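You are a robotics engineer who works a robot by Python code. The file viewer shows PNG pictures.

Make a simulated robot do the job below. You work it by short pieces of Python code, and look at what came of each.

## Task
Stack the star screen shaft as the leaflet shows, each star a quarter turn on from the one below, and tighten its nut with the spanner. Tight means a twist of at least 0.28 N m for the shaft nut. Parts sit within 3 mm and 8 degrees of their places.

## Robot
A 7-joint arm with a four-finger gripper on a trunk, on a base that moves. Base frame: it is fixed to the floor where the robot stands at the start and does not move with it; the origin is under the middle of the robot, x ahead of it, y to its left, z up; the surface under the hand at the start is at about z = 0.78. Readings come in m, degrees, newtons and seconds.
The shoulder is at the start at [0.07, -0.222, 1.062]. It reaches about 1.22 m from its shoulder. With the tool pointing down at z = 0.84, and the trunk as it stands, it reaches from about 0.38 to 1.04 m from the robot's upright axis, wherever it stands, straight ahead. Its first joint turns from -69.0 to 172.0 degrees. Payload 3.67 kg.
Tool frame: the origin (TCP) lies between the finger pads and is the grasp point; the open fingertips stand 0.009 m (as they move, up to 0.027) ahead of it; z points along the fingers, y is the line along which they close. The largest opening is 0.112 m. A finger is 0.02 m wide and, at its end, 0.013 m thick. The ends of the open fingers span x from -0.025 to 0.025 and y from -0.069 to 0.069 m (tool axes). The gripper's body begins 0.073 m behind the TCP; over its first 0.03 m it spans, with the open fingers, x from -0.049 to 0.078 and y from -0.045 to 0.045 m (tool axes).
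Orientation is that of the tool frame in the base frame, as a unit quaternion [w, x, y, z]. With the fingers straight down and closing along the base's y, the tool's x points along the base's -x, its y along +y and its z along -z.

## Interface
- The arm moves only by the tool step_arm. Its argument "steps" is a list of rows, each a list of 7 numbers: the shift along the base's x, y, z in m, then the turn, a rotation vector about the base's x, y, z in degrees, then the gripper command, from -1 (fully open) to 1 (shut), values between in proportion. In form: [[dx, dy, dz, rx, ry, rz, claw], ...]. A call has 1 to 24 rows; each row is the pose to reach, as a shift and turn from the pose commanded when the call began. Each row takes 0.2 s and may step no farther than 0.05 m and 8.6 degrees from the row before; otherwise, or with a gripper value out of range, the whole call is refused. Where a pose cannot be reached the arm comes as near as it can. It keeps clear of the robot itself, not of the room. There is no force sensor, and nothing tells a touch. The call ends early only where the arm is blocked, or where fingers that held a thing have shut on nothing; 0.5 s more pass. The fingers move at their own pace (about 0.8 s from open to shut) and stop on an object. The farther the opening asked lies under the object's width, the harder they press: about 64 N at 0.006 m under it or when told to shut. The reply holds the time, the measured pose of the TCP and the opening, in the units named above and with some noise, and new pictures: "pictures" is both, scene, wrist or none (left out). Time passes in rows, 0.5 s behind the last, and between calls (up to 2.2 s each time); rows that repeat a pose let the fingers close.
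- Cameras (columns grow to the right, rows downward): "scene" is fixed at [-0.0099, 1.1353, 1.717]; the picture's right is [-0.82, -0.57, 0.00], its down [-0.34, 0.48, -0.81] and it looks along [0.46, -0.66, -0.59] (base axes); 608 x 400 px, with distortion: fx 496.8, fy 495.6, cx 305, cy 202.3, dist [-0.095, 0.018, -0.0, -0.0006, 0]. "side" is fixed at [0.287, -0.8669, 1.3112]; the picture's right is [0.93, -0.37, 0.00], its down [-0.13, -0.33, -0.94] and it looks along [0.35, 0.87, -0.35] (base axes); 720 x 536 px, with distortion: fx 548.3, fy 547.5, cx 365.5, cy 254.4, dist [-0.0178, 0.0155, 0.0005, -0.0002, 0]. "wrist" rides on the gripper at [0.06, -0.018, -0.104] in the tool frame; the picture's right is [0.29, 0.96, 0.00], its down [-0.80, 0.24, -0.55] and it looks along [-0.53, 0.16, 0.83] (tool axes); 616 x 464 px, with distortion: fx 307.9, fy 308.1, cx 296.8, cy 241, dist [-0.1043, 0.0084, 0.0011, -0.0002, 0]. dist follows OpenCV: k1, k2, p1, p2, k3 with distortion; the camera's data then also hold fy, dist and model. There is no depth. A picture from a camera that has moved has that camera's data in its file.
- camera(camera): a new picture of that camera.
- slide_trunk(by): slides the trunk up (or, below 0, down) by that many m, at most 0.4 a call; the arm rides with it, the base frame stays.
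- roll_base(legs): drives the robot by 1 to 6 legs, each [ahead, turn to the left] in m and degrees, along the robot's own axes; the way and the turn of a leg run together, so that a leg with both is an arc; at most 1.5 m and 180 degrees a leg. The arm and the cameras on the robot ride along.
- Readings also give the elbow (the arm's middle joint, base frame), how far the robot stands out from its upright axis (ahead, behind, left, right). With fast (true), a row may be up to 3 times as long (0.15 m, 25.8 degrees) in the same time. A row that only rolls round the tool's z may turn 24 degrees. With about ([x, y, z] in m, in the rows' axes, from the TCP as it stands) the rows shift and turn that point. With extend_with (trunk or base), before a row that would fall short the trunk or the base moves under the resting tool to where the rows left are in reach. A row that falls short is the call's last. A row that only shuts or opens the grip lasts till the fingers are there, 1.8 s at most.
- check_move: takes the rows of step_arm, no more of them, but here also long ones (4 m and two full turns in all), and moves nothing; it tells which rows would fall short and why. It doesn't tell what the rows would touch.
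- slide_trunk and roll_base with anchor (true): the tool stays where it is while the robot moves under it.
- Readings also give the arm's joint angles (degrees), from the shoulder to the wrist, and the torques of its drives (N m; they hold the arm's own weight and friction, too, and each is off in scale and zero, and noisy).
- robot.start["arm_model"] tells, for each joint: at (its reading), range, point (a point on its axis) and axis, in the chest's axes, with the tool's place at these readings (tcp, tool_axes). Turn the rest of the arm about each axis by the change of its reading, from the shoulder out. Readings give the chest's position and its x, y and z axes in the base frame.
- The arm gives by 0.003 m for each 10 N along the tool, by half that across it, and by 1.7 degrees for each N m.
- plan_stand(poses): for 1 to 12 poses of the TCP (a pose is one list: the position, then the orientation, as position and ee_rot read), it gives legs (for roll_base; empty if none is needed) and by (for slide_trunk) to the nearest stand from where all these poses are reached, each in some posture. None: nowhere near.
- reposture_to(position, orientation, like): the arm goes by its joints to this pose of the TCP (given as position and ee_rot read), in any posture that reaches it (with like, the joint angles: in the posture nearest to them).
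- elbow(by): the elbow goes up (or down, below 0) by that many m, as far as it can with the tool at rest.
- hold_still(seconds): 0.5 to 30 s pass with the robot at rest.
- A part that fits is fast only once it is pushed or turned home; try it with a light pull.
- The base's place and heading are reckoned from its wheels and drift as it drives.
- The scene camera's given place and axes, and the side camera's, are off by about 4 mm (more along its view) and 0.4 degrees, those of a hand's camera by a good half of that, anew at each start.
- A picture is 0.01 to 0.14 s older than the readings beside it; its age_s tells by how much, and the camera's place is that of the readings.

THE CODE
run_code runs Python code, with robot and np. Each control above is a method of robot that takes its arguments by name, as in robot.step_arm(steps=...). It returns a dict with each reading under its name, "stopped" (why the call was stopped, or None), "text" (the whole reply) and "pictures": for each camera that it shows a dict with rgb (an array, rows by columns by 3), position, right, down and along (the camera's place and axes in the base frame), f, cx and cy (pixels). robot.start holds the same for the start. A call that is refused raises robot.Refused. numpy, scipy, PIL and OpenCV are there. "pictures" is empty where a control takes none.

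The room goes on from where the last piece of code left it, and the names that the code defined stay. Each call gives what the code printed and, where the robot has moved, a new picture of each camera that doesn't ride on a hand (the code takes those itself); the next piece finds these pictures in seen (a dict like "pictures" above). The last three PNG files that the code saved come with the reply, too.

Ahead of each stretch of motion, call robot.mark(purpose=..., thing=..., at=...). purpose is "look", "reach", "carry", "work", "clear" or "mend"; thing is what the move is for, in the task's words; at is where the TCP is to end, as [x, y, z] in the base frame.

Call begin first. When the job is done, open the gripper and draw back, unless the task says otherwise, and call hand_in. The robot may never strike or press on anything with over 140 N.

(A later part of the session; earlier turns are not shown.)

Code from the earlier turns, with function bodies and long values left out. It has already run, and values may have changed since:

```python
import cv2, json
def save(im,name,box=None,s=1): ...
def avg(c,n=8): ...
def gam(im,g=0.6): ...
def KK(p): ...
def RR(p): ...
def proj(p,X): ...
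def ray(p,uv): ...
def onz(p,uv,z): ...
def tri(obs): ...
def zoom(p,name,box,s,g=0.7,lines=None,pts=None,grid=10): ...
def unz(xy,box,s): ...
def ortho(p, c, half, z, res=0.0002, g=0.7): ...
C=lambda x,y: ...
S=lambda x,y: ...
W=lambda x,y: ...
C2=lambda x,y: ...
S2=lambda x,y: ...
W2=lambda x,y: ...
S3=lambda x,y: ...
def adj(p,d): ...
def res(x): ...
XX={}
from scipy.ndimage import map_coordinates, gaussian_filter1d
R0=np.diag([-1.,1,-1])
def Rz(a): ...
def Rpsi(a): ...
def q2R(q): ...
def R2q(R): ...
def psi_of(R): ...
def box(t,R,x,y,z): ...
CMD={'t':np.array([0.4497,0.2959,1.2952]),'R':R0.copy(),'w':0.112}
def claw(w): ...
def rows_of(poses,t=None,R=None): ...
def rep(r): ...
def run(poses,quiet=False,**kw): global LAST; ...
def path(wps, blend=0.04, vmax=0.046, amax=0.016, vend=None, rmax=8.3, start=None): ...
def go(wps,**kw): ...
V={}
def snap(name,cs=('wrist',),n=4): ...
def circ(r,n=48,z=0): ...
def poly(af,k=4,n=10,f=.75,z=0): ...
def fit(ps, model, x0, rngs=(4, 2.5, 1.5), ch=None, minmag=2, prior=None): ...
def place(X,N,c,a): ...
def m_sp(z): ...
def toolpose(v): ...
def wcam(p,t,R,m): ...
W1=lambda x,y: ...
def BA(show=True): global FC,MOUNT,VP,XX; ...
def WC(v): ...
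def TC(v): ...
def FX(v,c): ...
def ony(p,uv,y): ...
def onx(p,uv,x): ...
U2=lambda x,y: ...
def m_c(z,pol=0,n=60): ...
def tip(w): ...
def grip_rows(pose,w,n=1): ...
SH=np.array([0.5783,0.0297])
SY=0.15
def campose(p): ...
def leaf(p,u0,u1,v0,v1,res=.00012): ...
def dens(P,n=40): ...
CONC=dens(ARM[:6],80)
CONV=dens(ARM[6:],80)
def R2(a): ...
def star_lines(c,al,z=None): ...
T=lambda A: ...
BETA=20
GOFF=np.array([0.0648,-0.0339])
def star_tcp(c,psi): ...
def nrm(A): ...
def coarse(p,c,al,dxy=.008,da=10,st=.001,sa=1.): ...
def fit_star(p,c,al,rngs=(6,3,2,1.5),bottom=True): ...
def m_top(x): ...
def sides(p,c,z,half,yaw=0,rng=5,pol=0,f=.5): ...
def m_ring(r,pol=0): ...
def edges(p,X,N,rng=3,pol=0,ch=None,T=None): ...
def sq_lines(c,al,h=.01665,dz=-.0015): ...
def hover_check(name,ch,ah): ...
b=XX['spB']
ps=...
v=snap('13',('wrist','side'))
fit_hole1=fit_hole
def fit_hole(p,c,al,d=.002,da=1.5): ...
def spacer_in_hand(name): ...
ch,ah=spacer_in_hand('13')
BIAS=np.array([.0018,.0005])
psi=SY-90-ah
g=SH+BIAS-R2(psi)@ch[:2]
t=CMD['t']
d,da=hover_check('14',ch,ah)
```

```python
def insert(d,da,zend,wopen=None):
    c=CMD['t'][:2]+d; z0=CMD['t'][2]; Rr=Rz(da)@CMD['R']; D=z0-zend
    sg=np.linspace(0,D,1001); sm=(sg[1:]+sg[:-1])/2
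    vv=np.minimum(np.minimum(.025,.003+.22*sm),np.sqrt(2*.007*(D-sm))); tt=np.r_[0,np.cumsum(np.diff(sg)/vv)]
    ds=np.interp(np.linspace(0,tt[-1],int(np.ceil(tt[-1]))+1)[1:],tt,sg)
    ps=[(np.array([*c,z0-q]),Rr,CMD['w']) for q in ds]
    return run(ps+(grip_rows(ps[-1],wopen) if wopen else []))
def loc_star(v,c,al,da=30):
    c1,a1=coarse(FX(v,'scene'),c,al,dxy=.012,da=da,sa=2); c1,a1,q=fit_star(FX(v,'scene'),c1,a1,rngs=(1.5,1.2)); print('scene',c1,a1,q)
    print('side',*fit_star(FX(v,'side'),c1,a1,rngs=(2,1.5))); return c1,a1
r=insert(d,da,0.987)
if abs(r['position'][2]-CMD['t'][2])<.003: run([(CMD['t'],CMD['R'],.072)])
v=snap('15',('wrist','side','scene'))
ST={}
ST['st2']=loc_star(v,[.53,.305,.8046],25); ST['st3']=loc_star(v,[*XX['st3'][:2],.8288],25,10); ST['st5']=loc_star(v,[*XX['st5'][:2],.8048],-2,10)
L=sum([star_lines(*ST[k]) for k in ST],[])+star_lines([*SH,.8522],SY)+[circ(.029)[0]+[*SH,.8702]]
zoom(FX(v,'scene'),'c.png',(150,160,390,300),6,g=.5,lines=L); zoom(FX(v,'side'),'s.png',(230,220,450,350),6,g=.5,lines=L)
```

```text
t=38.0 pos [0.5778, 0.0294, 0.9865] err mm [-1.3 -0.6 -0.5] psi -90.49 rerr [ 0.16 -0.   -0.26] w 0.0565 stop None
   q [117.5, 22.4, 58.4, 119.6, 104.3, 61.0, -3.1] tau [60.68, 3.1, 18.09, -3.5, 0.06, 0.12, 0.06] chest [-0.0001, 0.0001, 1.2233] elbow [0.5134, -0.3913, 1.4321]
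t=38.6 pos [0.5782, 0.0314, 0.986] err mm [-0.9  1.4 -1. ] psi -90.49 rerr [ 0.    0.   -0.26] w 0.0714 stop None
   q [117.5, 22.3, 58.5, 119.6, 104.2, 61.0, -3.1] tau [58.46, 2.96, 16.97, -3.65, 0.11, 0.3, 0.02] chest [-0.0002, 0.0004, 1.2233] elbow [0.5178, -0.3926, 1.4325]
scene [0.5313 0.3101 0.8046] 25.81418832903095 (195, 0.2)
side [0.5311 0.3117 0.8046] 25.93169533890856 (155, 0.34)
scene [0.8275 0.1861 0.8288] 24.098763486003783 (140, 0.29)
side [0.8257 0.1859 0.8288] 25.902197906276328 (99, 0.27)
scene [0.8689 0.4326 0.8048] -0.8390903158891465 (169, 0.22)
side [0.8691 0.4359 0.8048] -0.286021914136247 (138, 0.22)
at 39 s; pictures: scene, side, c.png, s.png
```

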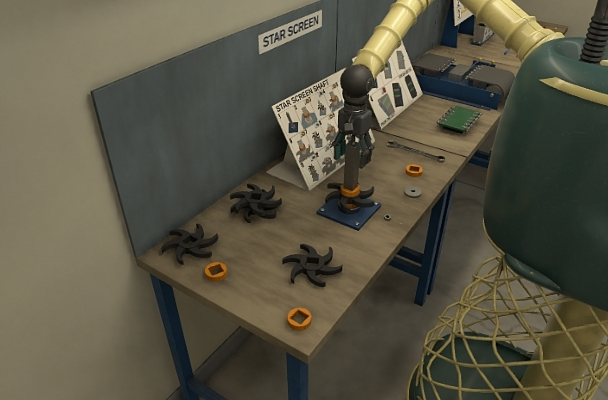

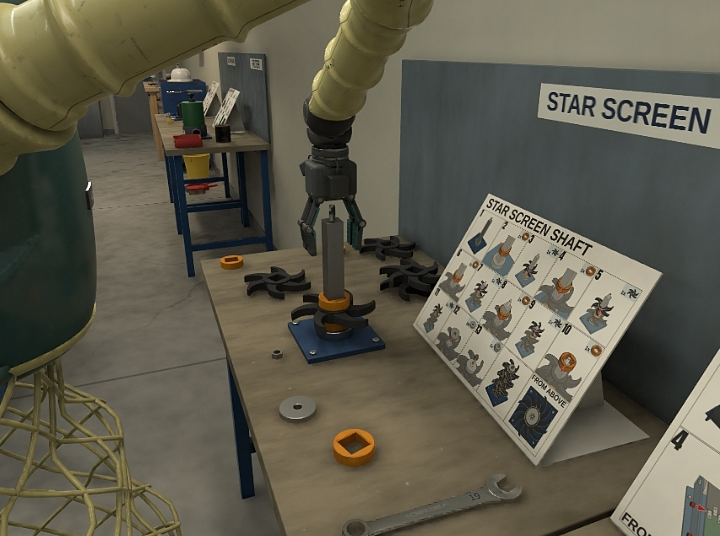

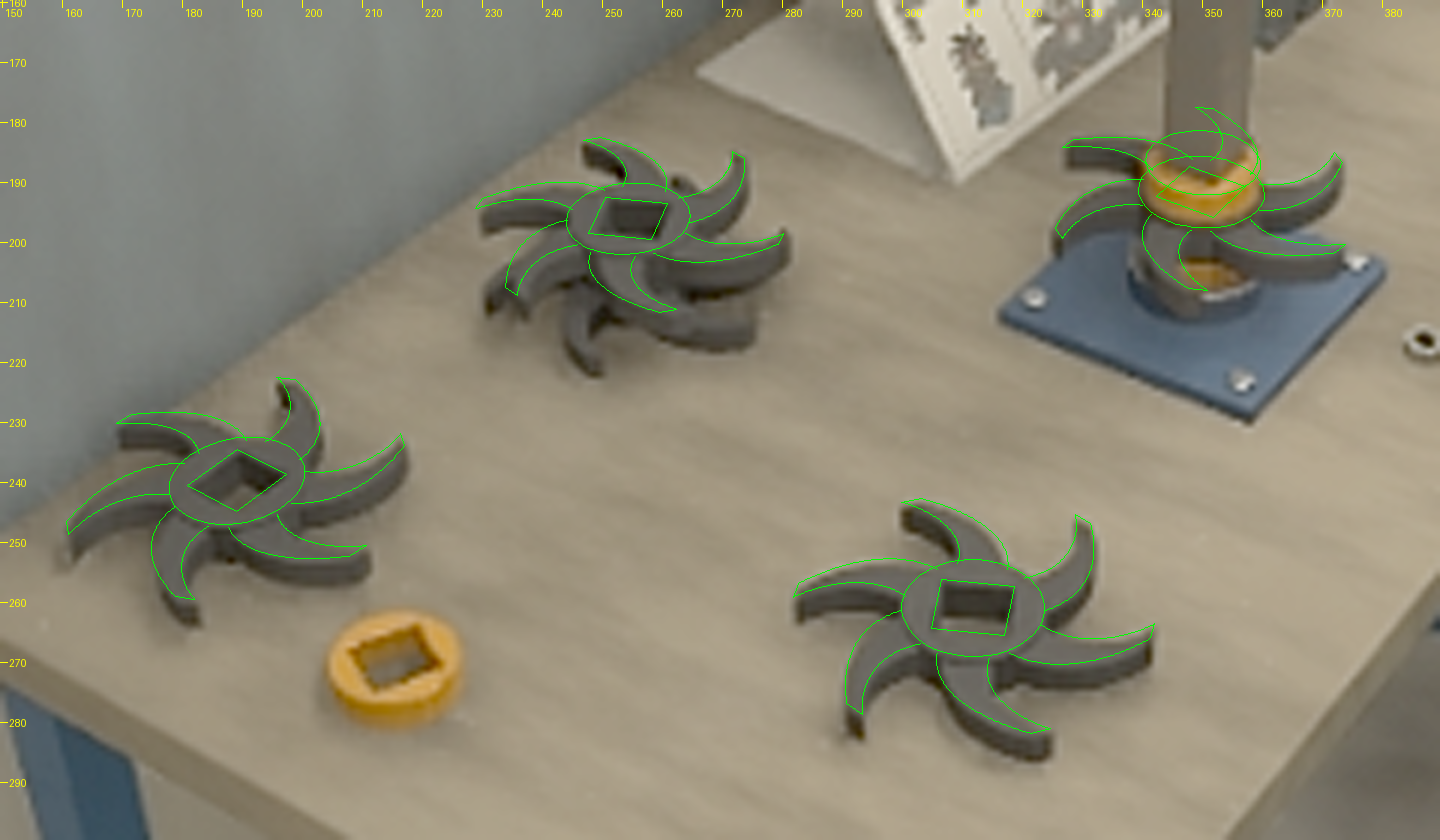

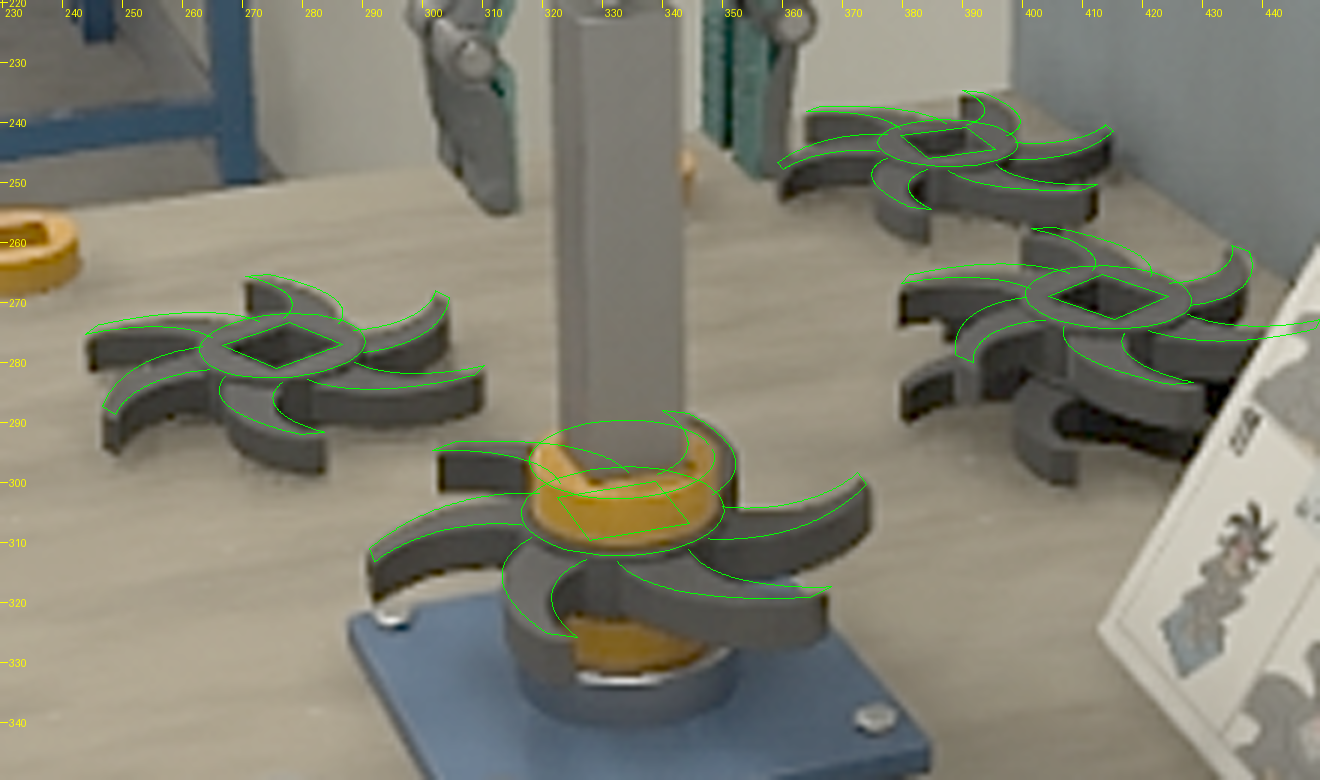

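```python
def star_lines(c,al,z=None):
    c=np.array(c); z=c[2] if z is None else z; L=[]
    for k in range(6):
        A=np.r_[CONC,CONV]@R2(al+60*k).T+c[:2]; L.append(np.c_[A,np.full(len(A),z-.0035)])
    X=circ(.0325)[0]+[c[0],c[1],z]; L.append(np.r_[X,X[:1]])
    return L+sq_lines([c[0],c[1],z],al)
def star_look(name,c,al):
    v=snap(name); p=WC(v); t,Rm=toolpose(v)
    c1,a1=coarse(p,c,al,dxy=.006,da=4); c1,a1,q=fit_star(p,c1,a1,rngs=(3,2)); print('star',c1,a1,q,'hole',fit_hole(p,c1,a1),'pose err',t-CMD['t'])
    zoom(p,'w0.png',(150,0,616,300),2,g=.5,lines=star_lines(c1,a1),grid=0)
    return c1-np.r_[(t-CMD['t'])[:2],0],a1,q
def star_in_hand(name,ztop,k):
    v=snap(name); p=TC(v); t,Rm=toolpose(v)
    c1,a1=coarse(p,[-GOFF[0],-GOFF[1],ztop-t[2]],k-BETA,dxy=.007,da=8); c2,a2,q=fit_hole(p,c1,a1,d=.003,da=3); print('in hand',c1,a1,c2,a2,q)
    zoom(p,'w1.png',(150,0,616,300),2,g=.5,lines=star_lines(c2,a2),grid=0); return c2,a2
def star_grip(c,al,k):
    psi=al-k+BETA; g=star_tcp(c,psi)
    ps=path([([*g,c[2]+.0075],psi,0.026)],vend=0.008); run(ps+grip_rows(ps[-1],0.0))
cs,al=np.array([.5312,.3105,.8046]),25.9; K=180
psi=al-K+BETA; g=star_tcp(cs,psi); t=CMD['t']
robot.mark(purpose='reach',thing='second star',at=[*g,0.812])
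go([([t[0],t[1],1.10],None,0.072),([0.505,0.19,1.085],-115,0.04),([*g,0.94],psi,0.026),([*g,cs[2]+.047],psi,0.026)],blend=[.02,.07,.04],vend=0.01)
c1,a1,q=star_look('16',cs,al)
if np.linalg.norm(c1-cs)<.005 and abs(a1-al)<2.5:
    star_grip(c1,a1,K); ch,ah=star_in_hand('17',cs[2],K)
```

```text
16 rows
t=42.4 pos [0.4608, 0.286, 0.8533] err mm [-1.  -1.6  1.7] psi -134.20 rerr [-0.04  0.11 -0.1 ] w 0.0257 stop None
   q [112.6, -14.2, 55.7, 106.4, 105.1, 47.2, 61.8] tau [55.35, 11.37, 15.47, -3.38, -0.05, 0.37, 0.0] chest [-0.0005, 0.0006, 1.223] elbow [0.5363, -0.064, 1.3932]
star [0.5313 0.3095 0.8046] 25.52976830185787 (87, 0.64) hole (array([0.5314, 0.3097, 0.8046]), 27.10049427109935, (0.0331, (64, 0.09))) pose err [-0.001  -0.0016  0.0014]
t=44.0 pos [0.4631, 0.2876, 0.8127] err mm [ 0.4 -1.   0.6] psi -134.72 rerr [-0.09  0.21 -0.25] w 0.0194 stop None
   q [107.3, -14.1, 54.7, 104.6, 99.9, 48.4, 64.0] tau [57.1, 10.16, 16.59, -3.41, 0.11, 0.38, -0.01] chest [0.0004, 0.0003, 1.2202] elbow [0.553, -0.0672, 1.3462]
in hand [-0.0658  0.0319 -0.0085] 162.0 [-0.0659  0.0327 -0.0085] 162.34485741269302 (0.03334, (66, 0.09))
at 44 s; pictures: scene, side, w0.png, w1.png
```

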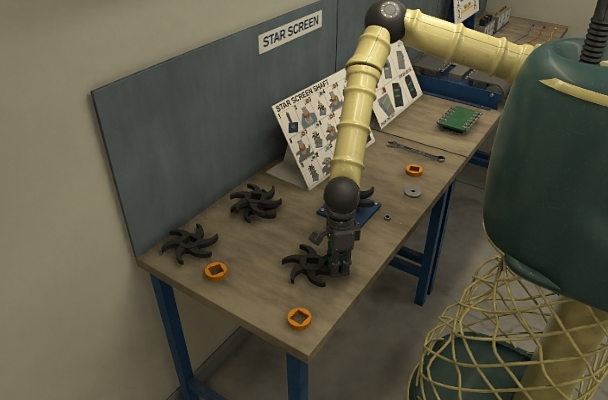

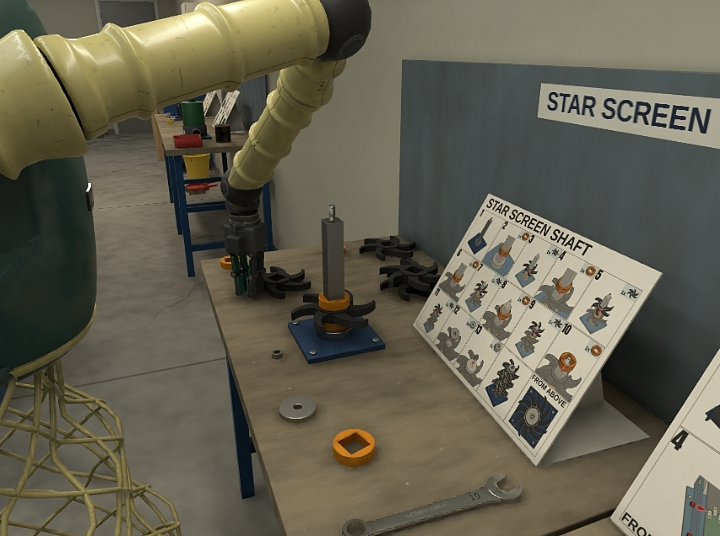

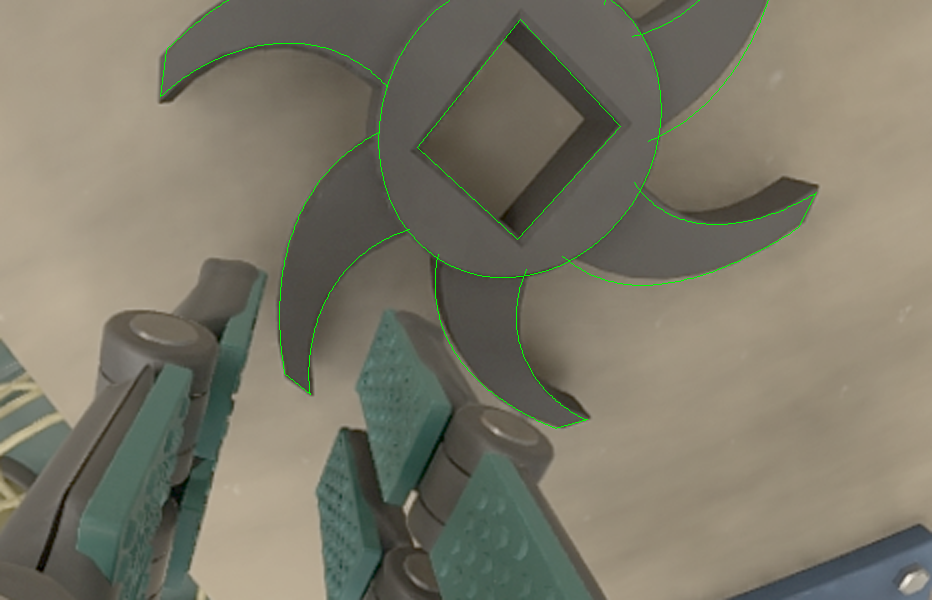

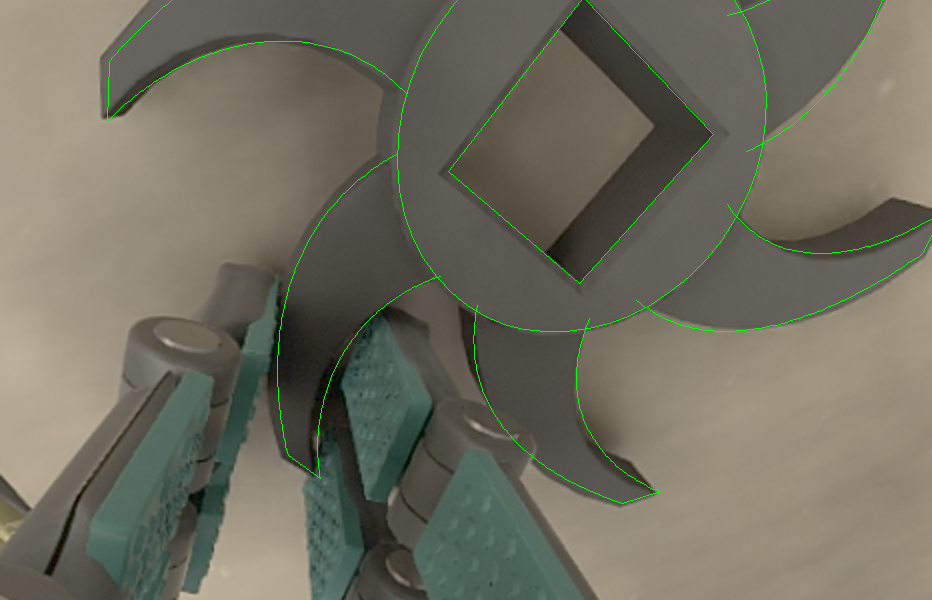

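```python
BIAS=np.array([.0018,.0005])
psi=SY+90-ah; g=SH+BIAS-R2(psi)@ch[:2]; t=CMD['t']; print(psi,g)
robot.mark(purpose='carry',thing='second star',at=[*g,0.904])
go([([t[0],t[1],0.87],None,None),([0.50,0.17,1.105],-100,None),([*g,1.105],psi,None),([*g,1.051-ch[2]],None,None)],blend=[.025,.05,.02],vend=0.008)
d,da=hover_check('18',ch,ah)
```

```text
-72.19485741269301 [ 0.5691 -0.0425]
17 rows
t=47.9 pos [0.5705, -0.042, 1.0597] err mm [1.4 0.5 0.2] psi -72.34 rerr [-0.28  0.2  -0.15] w 0.0194 stop None
   q [116.6, 35.4, 67.9, 124.2, 105.1, 73.7, -25.4] tau [56.85, 0.71, 19.39, -3.29, -0.05, 0.24, 0.18] chest [0.0009, -0.0002, 1.2222] elbow [0.4736, -0.4956, 1.408]
pose err [ 0.0004 -0.      0.0008]
hole [0.5806 0.0301 1.0515] [0.5807 0.0301 1.0515] 89.84404747309775 (0.03338, (68, 0.07))
stud (np.float64(14.75), array([0.5795, 0.0295, 0.005 ]), (41, 0.07))
correction [-0.0012 -0.0006] 0.30595252690226005
at 48 s; pictures: scene, side, w.png
```

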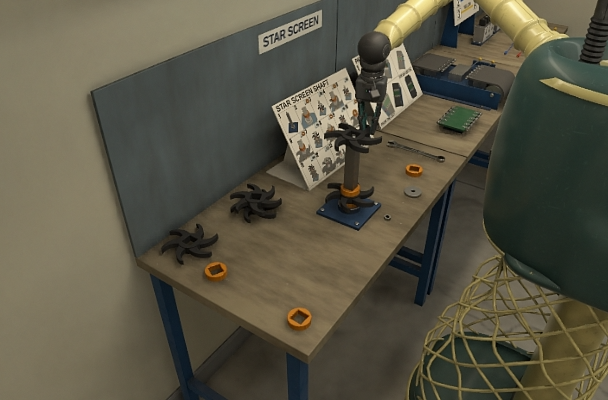

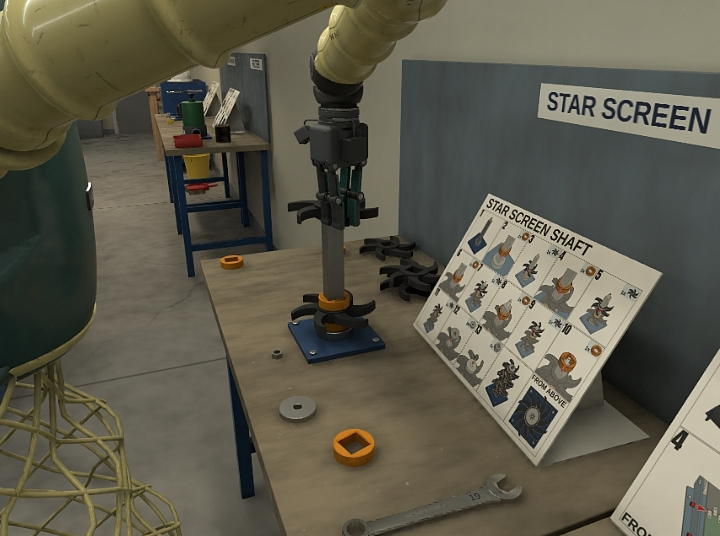

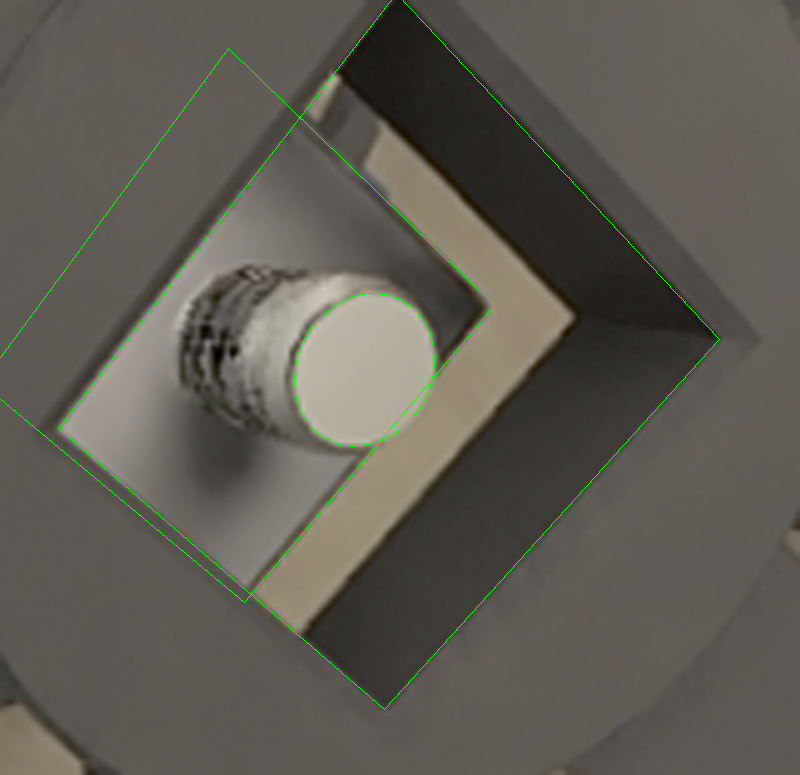

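```python
def star_d(d,da,ch): return d-(R2(da)-np.eye(2))@(CMD['R']@R0.T@ch)[:2]
r=insert(star_d(d,da,ch),da,0.894-ch[2]+.0015)
v=snap('19'); q=fit_star(TC(v),ch,ah,rngs=(3,2)); print(q)
zoom(TC(v),'w1.png',(150,0,616,300),2,g=.5,lines=star_lines(ch,ah),grid=0)
assert abs(r['position'][2]-CMD['t'][2])<.004
b=XX['spC']; t=CMD['t']
robot.mark(purpose='clear',thing='second star',at=[t[0],t[1],0.96])
run([(t,CMD['R'],0.027)])
robot.mark(purpose='reach',thing='third spacer',at=[b[0],b[1],0.8098])
ps=path([([t[0],t[1],t[2]+.063],None,0.027),([0.55,-0.16,t[2]+.063],None,0.055),([b[0]+.001,b[1],0.89],-73.3,0.074),([b[0]+.001,b[1],0.8098],None,0.072)],blend=[.022,.05,.03],vend=.008)
run(ps+grip_rows(ps[-1],0.053))
ch,ah=spacer_in_hand('20')
```

```text
t=50.9 pos [0.5684, -0.0436, 0.9045] err mm [ 0.1 -0.4  0.5] psi -71.93 rerr [ 0.44 -0.18 -0.04] w 0.0194 stop None
   q [106.0, 32.8, 59.7, 123.8, 89.5, 64.4, -20.5] tau [56.4, 1.66, 15.58, 2.3, 0.66, 0.97, 0.16] chest [0.0003, -0.0004, 1.2215] elbow [0.5102, -0.4786, 1.331]
(array([-0.0648,  0.0334, -0.0085]), np.float64(161.2111017462913), (47, 0.53))
t=51.7 pos [0.5666, -0.0425, 0.9034] err mm [-1.7  0.7 -0.6] psi -71.86 rerr [-0.23 -0.12  0.03] w 0.0268 stop None
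   q [106.0, 32.5, 59.5, 123.7, 89.5, 64.8, -20.3] tau [57.11, 1.96, 16.73, -0.42, -0.06, 0.33, 0.02] chest [0.0002, -0.0005, 1.2215] elbow [0.5144, -0.4748, 1.3295]
t=55.2 pos [0.5017, -0.2882, 0.8114] err mm [ 0.4 -0.8  1.6] psi -73.17 rerr [0.   0.   0.13] w 0.0568 stop None
   q [104.9, 62.7, 45.3, 131.8, 73.3, 62.4, -36.4] tau [42.04, -4.35, 14.56, 3.17, 0.22, 0.3, 0.0] chest [-0.0004, -0.0008, 1.2212] elbow [0.3302, -0.67, 1.2637]
in hand [-0.001   0.0005 -0.0122] -0.06651674624547452 (0.03337, (67, 0.09))
at 55 s; pictures: scene, side, w1.png, w0.png
```

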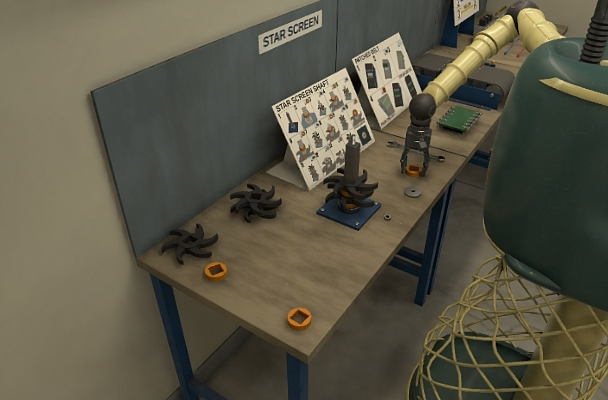

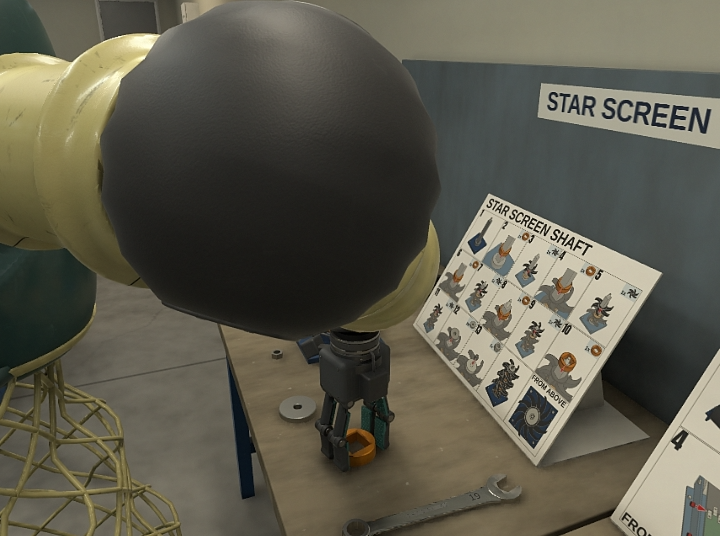

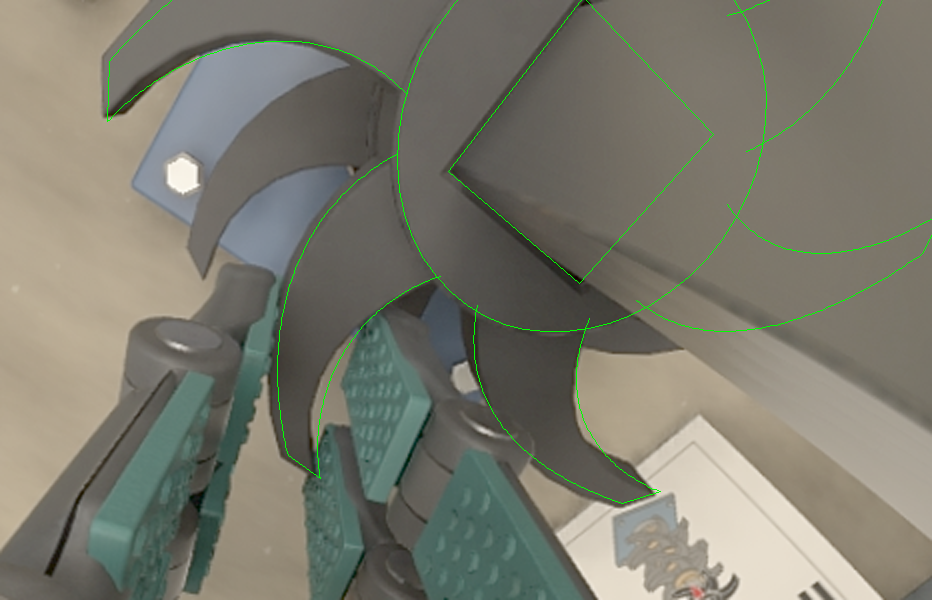

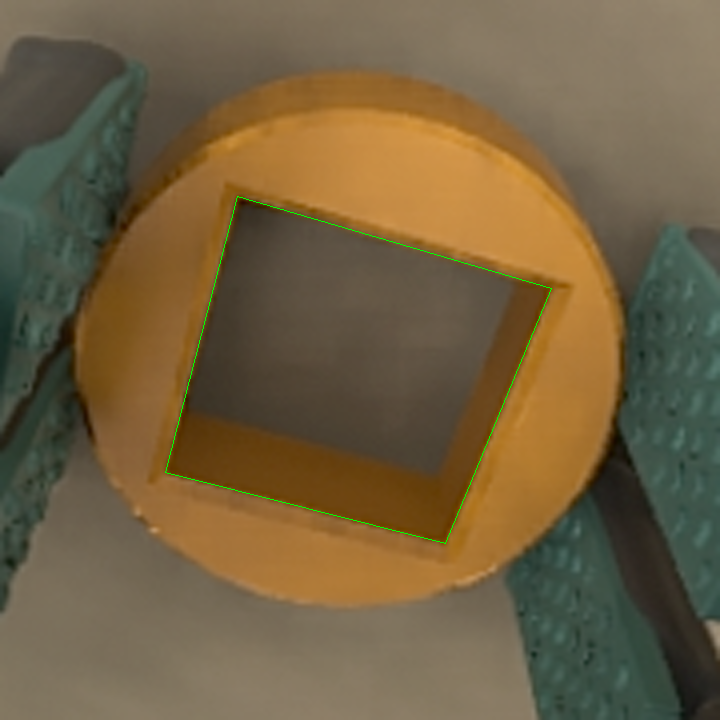

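```python
BIAS=np.array([.0013,-.0002])
psi=SY-90-ah; g=SH+BIAS-R2(psi)@ch[:2]; t=CMD['t']
robot.mark(purpose='carry',thing='third spacer',at=[*g,0.987])
go([([t[0],t[1],0.87],None,None),([0.55,-0.10,1.107],psi,None),([*g,1.107],psi,None),([*g,1.0477-ch[2]],None,None)],blend=[.025,.05,.02],vend=0.008)
d,da=hover_check('21',ch,ah)
assert np.linalg.norm(d)<.0025 and abs(da)<1.5
r=insert(d,da,0.987)
assert abs(r['position'][2]-CMD['t'][2])<.003
run([(CMD['t'],CMD['R'],.072)])
v=snap('22',('wrist','side','scene'))
def stack_lines(ns,nsp): return sum([star_lines([*SH,.8522+.042*i],SY+90*i) for i in range(ns)],[])+[circ(.029)[0]+[*SH,.8282+.042*(nsp-1)]]
zoom(FX(v,'side'),'s.png',(270,190,400,350),6,g=.5,lines=stack_lines(2,3))
```

```text
16 rows
t=58.8 pos [0.5773, 0.0288, 1.0601] err mm [-1.8  0.3  0.2] psi -89.68 rerr [0.24 0.08 0.11] w 0.0568 stop None
   q [117.4, 26.4, 67.5, 119.3, 107.8, 70.4, -5.3] tau [57.67, 3.0, 18.14, -4.41, -0.01, 0.28, -0.03] chest [-0.0004, -0.0006, 1.2217] elbow [0.505, -0.4238, 1.4294]
pose err [-0.0022 -0.0006  0.0002]
hole [0.5774 0.0289 1.0479] [0.5774 0.0289 1.0479] -89.90365859701055 (0.03337, (66, 0.11))
stud (np.float64(13.675141577984), array([0.5782, 0.028 , 0.0051]), (56, 0.08))
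correction [ 0.0008 -0.0009] 0.05365859701055342
t=61.1 pos [0.58, 0.0281, 0.9876] err mm [0.1 0.5 0.6] psi -89.68 rerr [0.32 0.16 0.05] w 0.0568 stop None
   q [113.2, 25.1, 63.3, 119.7, 101.4, 65.8, -3.2] tau [60.39, 4.11, 16.62, -1.73, -0.21, 0.92, 0.03] chest [-0.0006, -0.0011, 1.2232] elbow [0.5239, -0.4125, 1.3977]
t=61.9 pos [0.5789, 0.0259, 0.9885] err mm [-1.  -1.7  1.5] psi -89.84 rerr [-0.08 -0.08 -0.11] w 0.0719 stop None
   q [113.3, 24.9, 63.1, 119.7, 101.3, 66.0, -2.9] tau [59.64, 3.16, 17.35, -1.85, -0.06, 0.39, -0.04] chest [-0.0006, -0.0014, 1.2232] elbow [0.523, -0.4116, 1.3986]
at 62 s; pictures: scene, side, w.png, s.png
```

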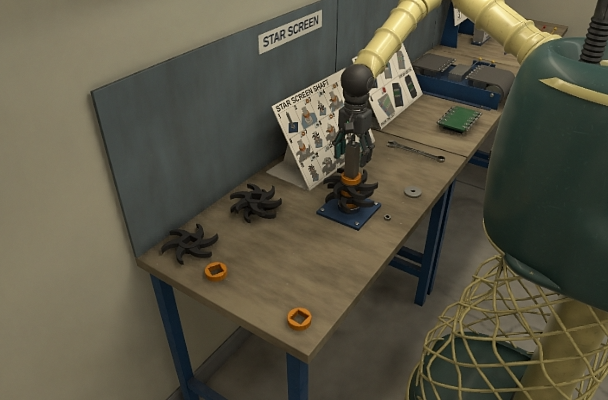

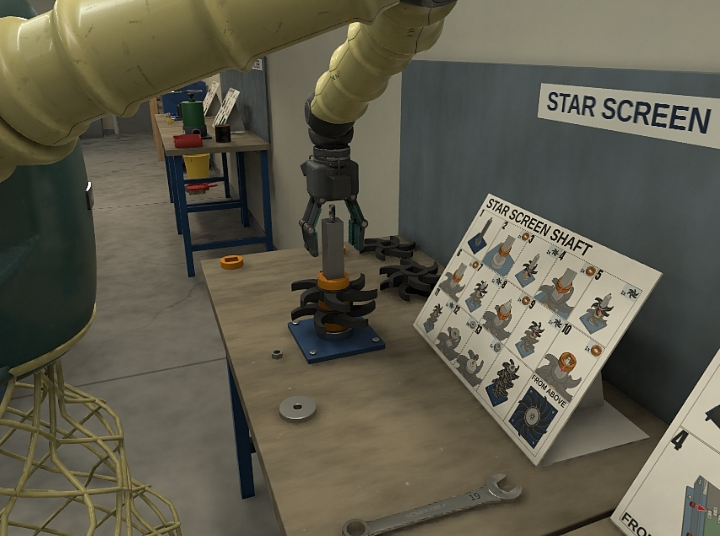

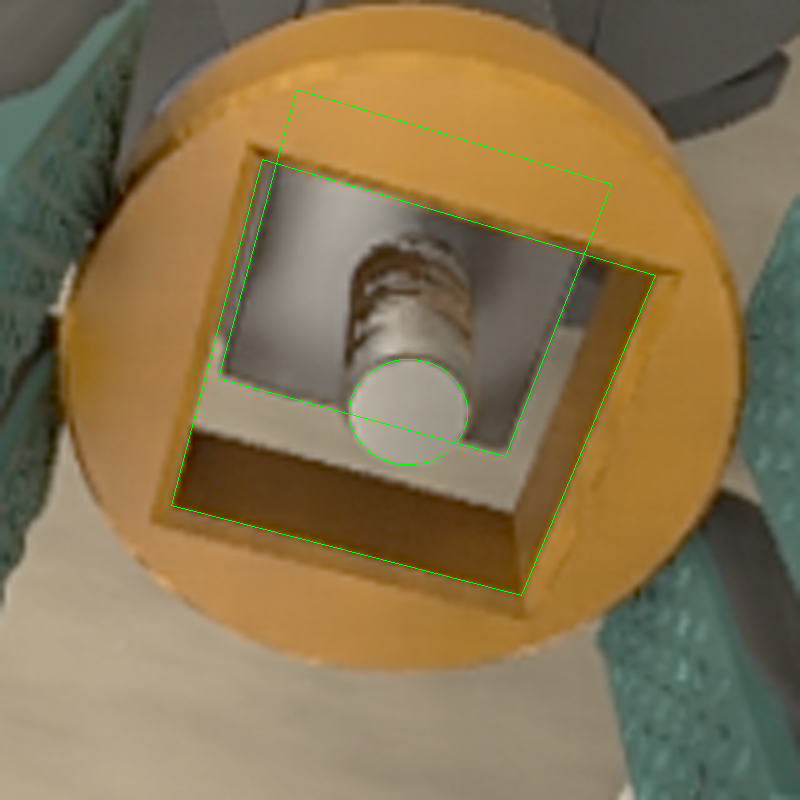

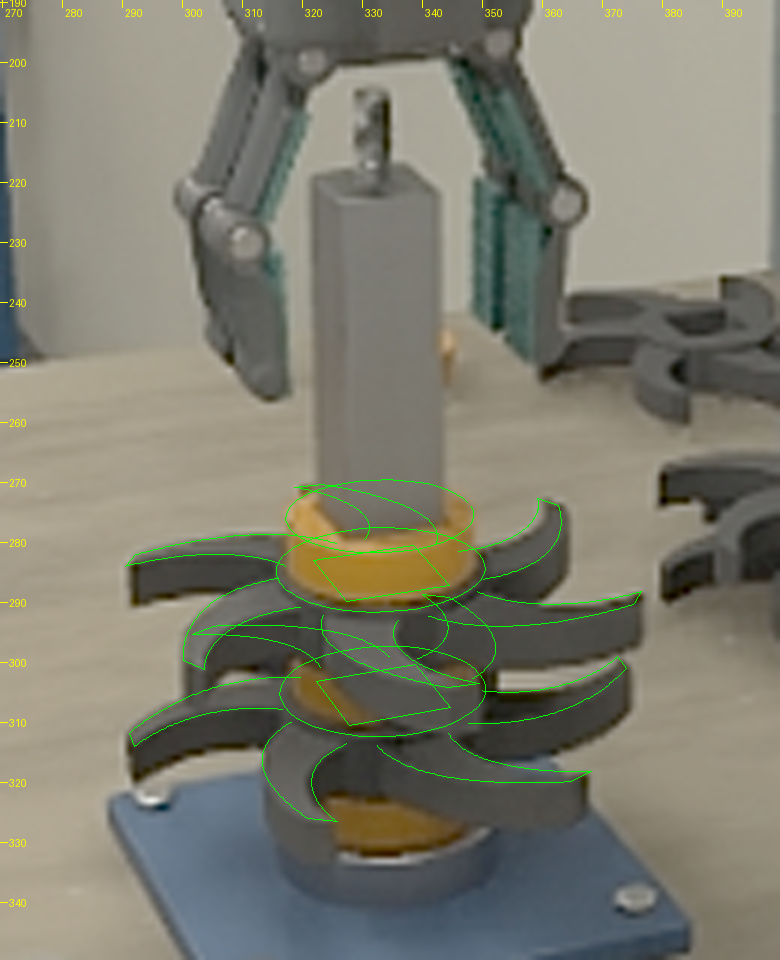

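```python
cs,al=np.array([.8258,.1845,.8288]),25.5; K=120
psi=al-K+BETA; g=star_tcp(cs,psi); t=CMD['t']; print(psi,g)
robot.mark(purpose='reach',thing='third star',at=[*g,0.836])
go([([t[0],t[1],1.10],None,0.072),([0.70,0.095,1.09],-83,0.045),([*g,0.97],psi,0.026),([*g,cs[2]+.047],psi,0.026)],blend=[.02,.06,.04],vend=0.01)
c1,a1,q=star_look('23',cs,al)
if np.linalg.norm(c1-cs)<.005 and abs(a1-al)<2.5:
    star_grip(c1,a1+.7,K); ch,ah=star_in_hand('24',cs[2],K)
```

```text
-74.5 [0.8104 0.113 ]
15 rows
t=65.3 pos [0.8104, 0.1137, 0.8762] err mm [-0.   0.7  0.4] psi -74.56 rerr [-0.04  0.32 -0.06] w 0.0254 stop None
   q [97.3, 9.4, 64.1, 78.1, 103.3, 67.8, -41.1] tau [75.54, 5.24, 19.72, -3.1, 0.06, 0.49, 0.16] chest [-0.0005, -0.0014, 1.223] elbow [0.5873, -0.273, 1.2721]
star [0.8261 0.1839 0.8288] 25.834216243060517 (87, 0.66) hole (array([0.8262, 0.1842, 0.8288]), 27.15158961569058, (0.03321, (68, 0.1))) pose err [-0.0002  0.0003  0.001 ]
t=66.9 pos [0.8106, 0.1126, 0.8358] err mm [-1.6  0.7 -0.5] psi -73.17 rerr [ 0.41 -0.02  0.3 ] w 0.0192 stop None
   q [94.8, 8.9, 63.0, 77.0, 101.5, 65.5, -42.4] tau [74.78, 3.13, 18.44, -3.33, 0.07, 0.29, 0.07] chest [-0.0006, -0.0013, 1.2231] elbow [0.5894, -0.2689, 1.2488]
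in hand [-0.0658  0.0329 -0.0068] 101.0 [-0.0663  0.0327 -0.0068] 101.8194724337593 (0.0329, (66, 0.09))
at 67 s; pictures: scene, side, w0.png, w1.png
```

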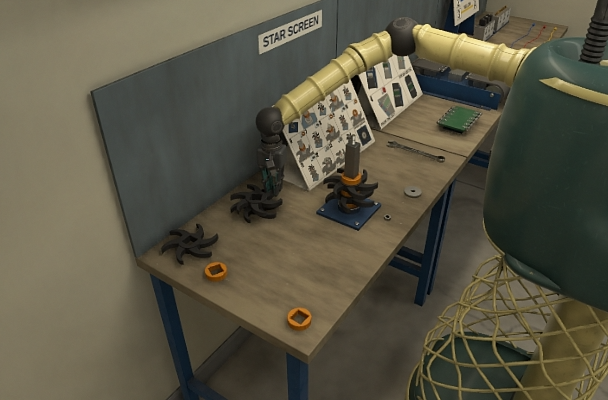

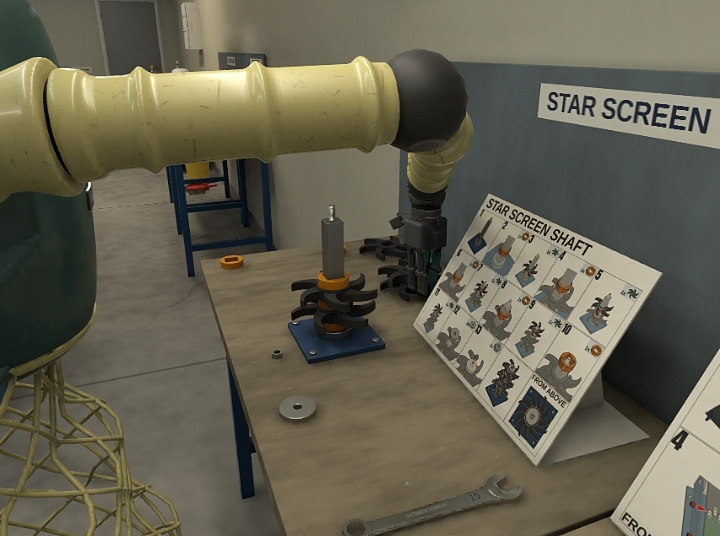

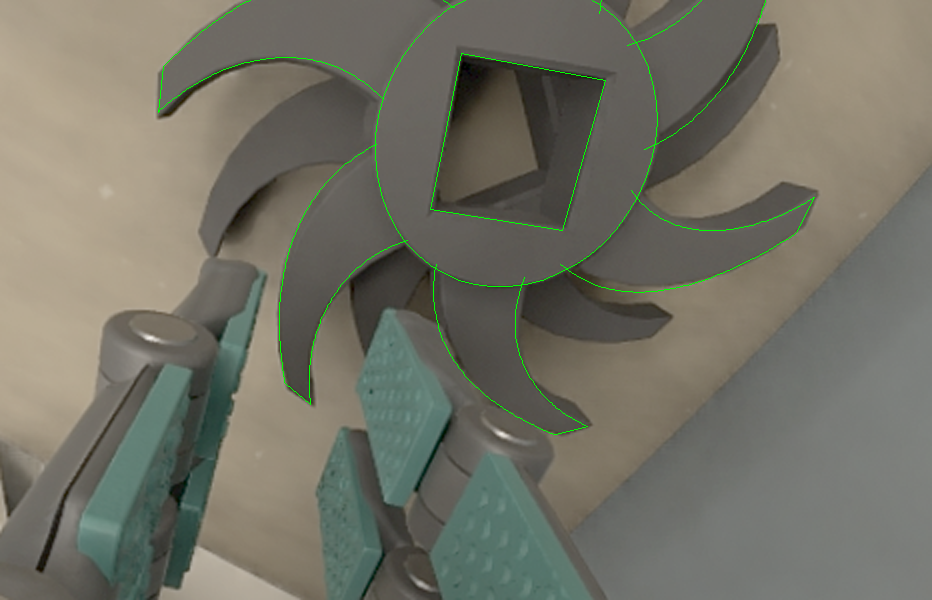

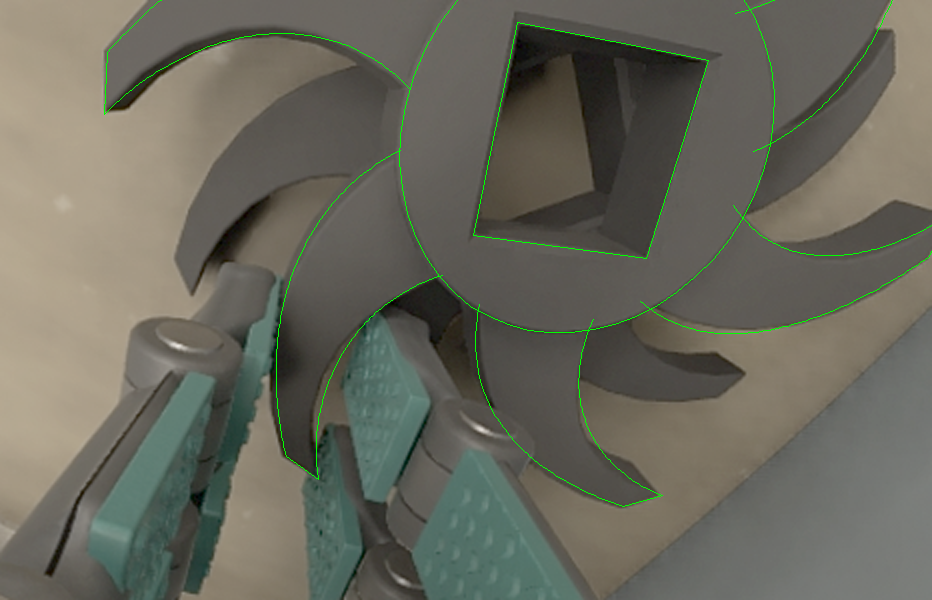

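```python
def rescale(p,c,a):
    for i in range(2):
        c,a,q=fit_hole(p,c,a); c=p['position']+(c-p['position'])*.03335/q[0]
    return c,a
ch,ah=rescale(TC(V['24']),ch,ah); print(ch,ah)
BIAS=np.array([.0015,-.0002])
psi=SY-ah; g=SH+BIAS-R2(psi)@ch[:2]; t=CMD['t']; print(psi,g)
robot.mark(purpose='carry',thing='third star',at=[*g,0.946])
go([([t[0],t[1],0.90],None,None),([0.70,0.07,1.107],-88,None),([*g,1.107],psi,None),([*g,1.051-ch[2]],None,None)],blend=[.025,.05,.02],vend=0.008)
d,da=hover_check('25',ch,ah)
v=snap('25',('wrist','side','scene'))
ST['st4']=loc_star(v,[.825,.185,.8046],0,30)
zoom(FX(v,'scene'),'c.png',(215,170,300,235),10,g=.5,lines=star_lines(*ST['st4']))
save(ortho(WC(V['23']),[.826,.184],.09,.8035,.0003,g=.4),'o.png')
```

```text
[-0.0665  0.0334 -0.0084] 101.85405301705072
-101.70405301705071 [ 0.5336 -0.0288]
16 rows
t=70.5 pos [0.5346, -0.03, 1.06] err mm [ 1.  -1.2  0.6] psi -101.61 rerr [-0.07  0.09  0.1 ] w 0.0192 stop None
   q [121.2, 32.9, 64.4, 128.0, 107.1, 69.1, 7.5] tau [55.78, -0.46, 17.84, -4.14, 0.03, 0.21, -0.02] chest [-0.0004, -0.0016, 1.2231] elbow [0.4662, -0.4788, 1.4445]
pose err [ 0.0006 -0.0013  0.0005]
hole [0.5803 0.0282 1.0514] [0.5805 0.028  1.0514] -0.22475788533367497 (0.03337, (68, 0.09))
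stud (np.float64(13.367948358455159), array([0.58  , 0.0291, 0.005 ]), (63, 0.1))
correction [-0.0005  0.0012] 0.37475788533367194
scene [0.8267 0.1833 0.8046] -5.756489236583877 (176, 0.21)
side [0.8272 0.187  0.8046] -5.348967307626737 (125, 0.31)
at 71 s; pictures: scene, side, w.png, c.png, o.png
```

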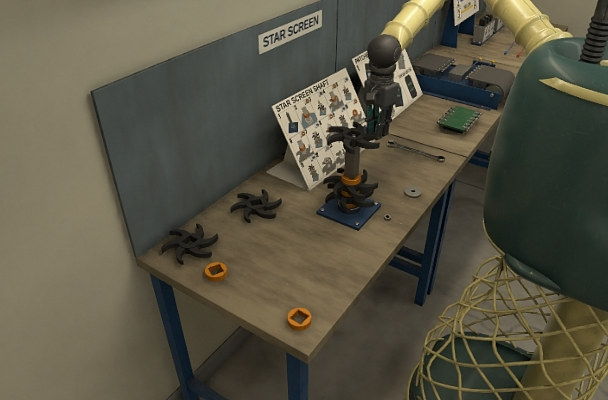

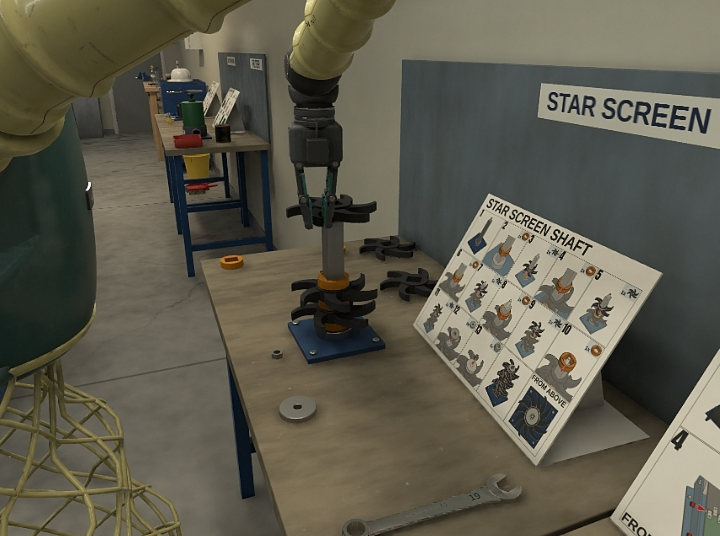

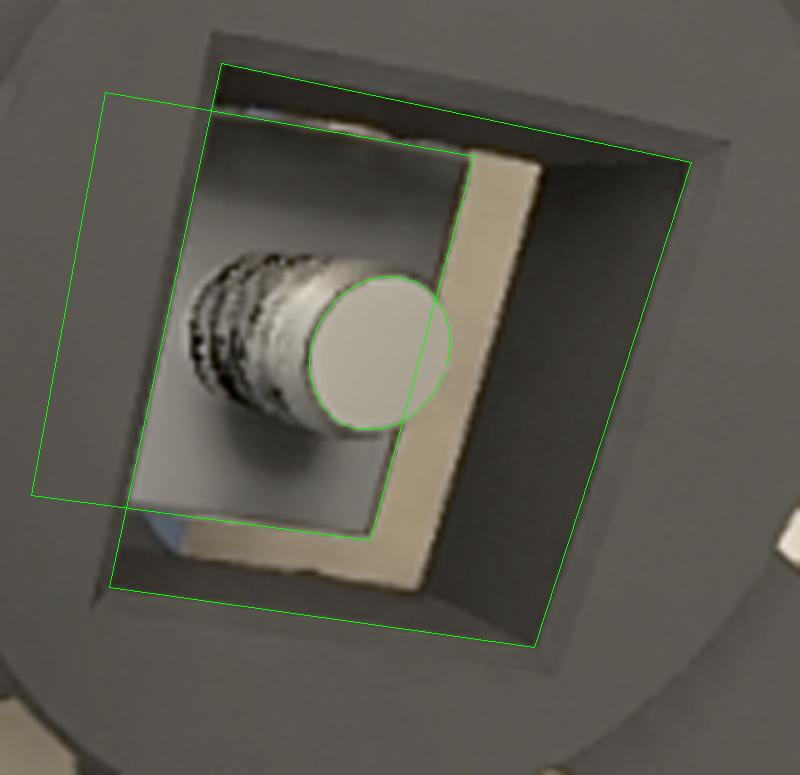

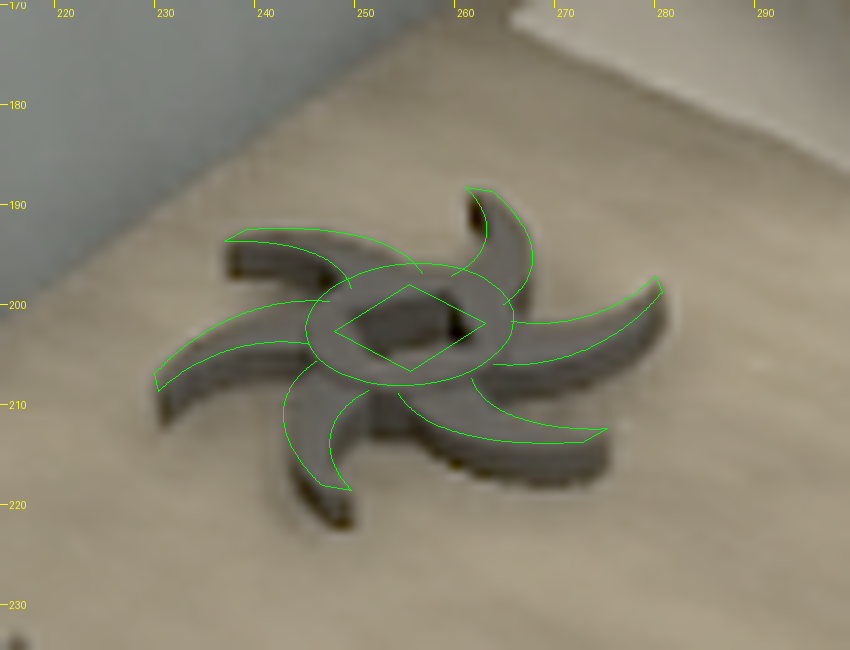

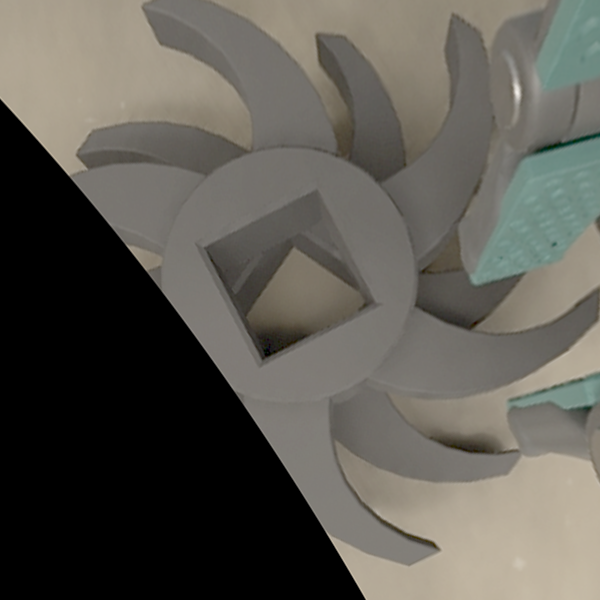

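```python
r=insert(star_d(d,da,ch),da,0.936-ch[2]+.0015)
v=snap('26'); zoom(TC(v),'w1.png',(150,0,616,300),2,g=.5,lines=star_lines(ch,ah),grid=0)
assert abs(r['position'][2]-CMD['t'][2])<.004
b=XX['spD']; t=CMD['t']
robot.mark(purpose='clear',thing='third star',at=[t[0],t[1],1.01])
run([(t,CMD['R'],0.027)])
robot.mark(purpose='reach',thing='fourth spacer',at=[b[0],b[1],0.8098])
ps=path([([t[0],t[1],t[2]+.065],None,0.027),([0.495,0.04,1.09],-100,0.035),([b[0]+.001,b[1],0.92],-93,0.076),([b[0]+.001,b[1],0.8098],None,0.072)],blend=[.022,.04,.05],vend=.008)
print(len(ps),robot.check_move(steps=rows_of(ps))['text'])
run(ps+grip_rows(ps[-1],0.053))
ch,ah=spacer_in_hand('27')
```

```text
t=73.2 pos [0.532, -0.0273, 0.9447] err mm [-1.5  0.6 -1.2] psi -101.61 rerr [ 0.07 -0.09 -0.28] w 0.0192 stop None
   q [112.9, 30.2, 58.2, 128.2, 94.2, 62.6, 13.0] tau [56.19, 1.31, 17.36, -1.09, 0.24, 0.36, -0.15] chest [-0.0005, -0.0014, 1.2229] elbow [0.5054, -0.4566, 1.3882]
t=73.8 pos [0.5322, -0.0278, 0.9446] err mm [-1.3  0.1 -1.3] psi -101.45 rerr [ 0.07 -0.09 -0.12] w 0.0271 stop None
   q [112.9, 30.2, 58.2, 128.1, 94.3, 62.7, 12.8] tau [57.21, 1.12, 16.16, -0.61, -0.04, 0.39, 0.1] chest [-0.0006, -0.0016, 1.2229] elbow [0.5054, -0.4566, 1.3882]
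21 would fall short: row 18, 19, 20, 21 (row 18: the arm would meet the robot's body; short by 0.024 m and 0.0 degrees; no clear posture reaches the last pose from here; it does with the tool turned by [11.0, 10.0, 0.0] degrees about the base axes; with extend_with the robot looks for a place from which the rows are in reach)
t=78.9 pos [0.4502, 0.4848, 0.8731] err mm [-2.5 -0.6 63.3] psi -93.00 rerr [-0.16  0.    0.  ] w 0.0761 stop None
   q [80.1, -22.8, 83.3, 79.9, 81.6, 85.8, 16.5] tau [54.66, -3.34, 21.39, 2.06, -0.02, 0.33, 0.01] chest [-0.0011, -0.0015, 1.223] elbow [0.5265, 0.0136, 1.1397]
in hand [-0.0012  0.0009 -0.0672] 0.25211147069266077 (0.03348, (68, 0.21))
at 79 s; pictures: scene, side, w1.png, w0.png
```

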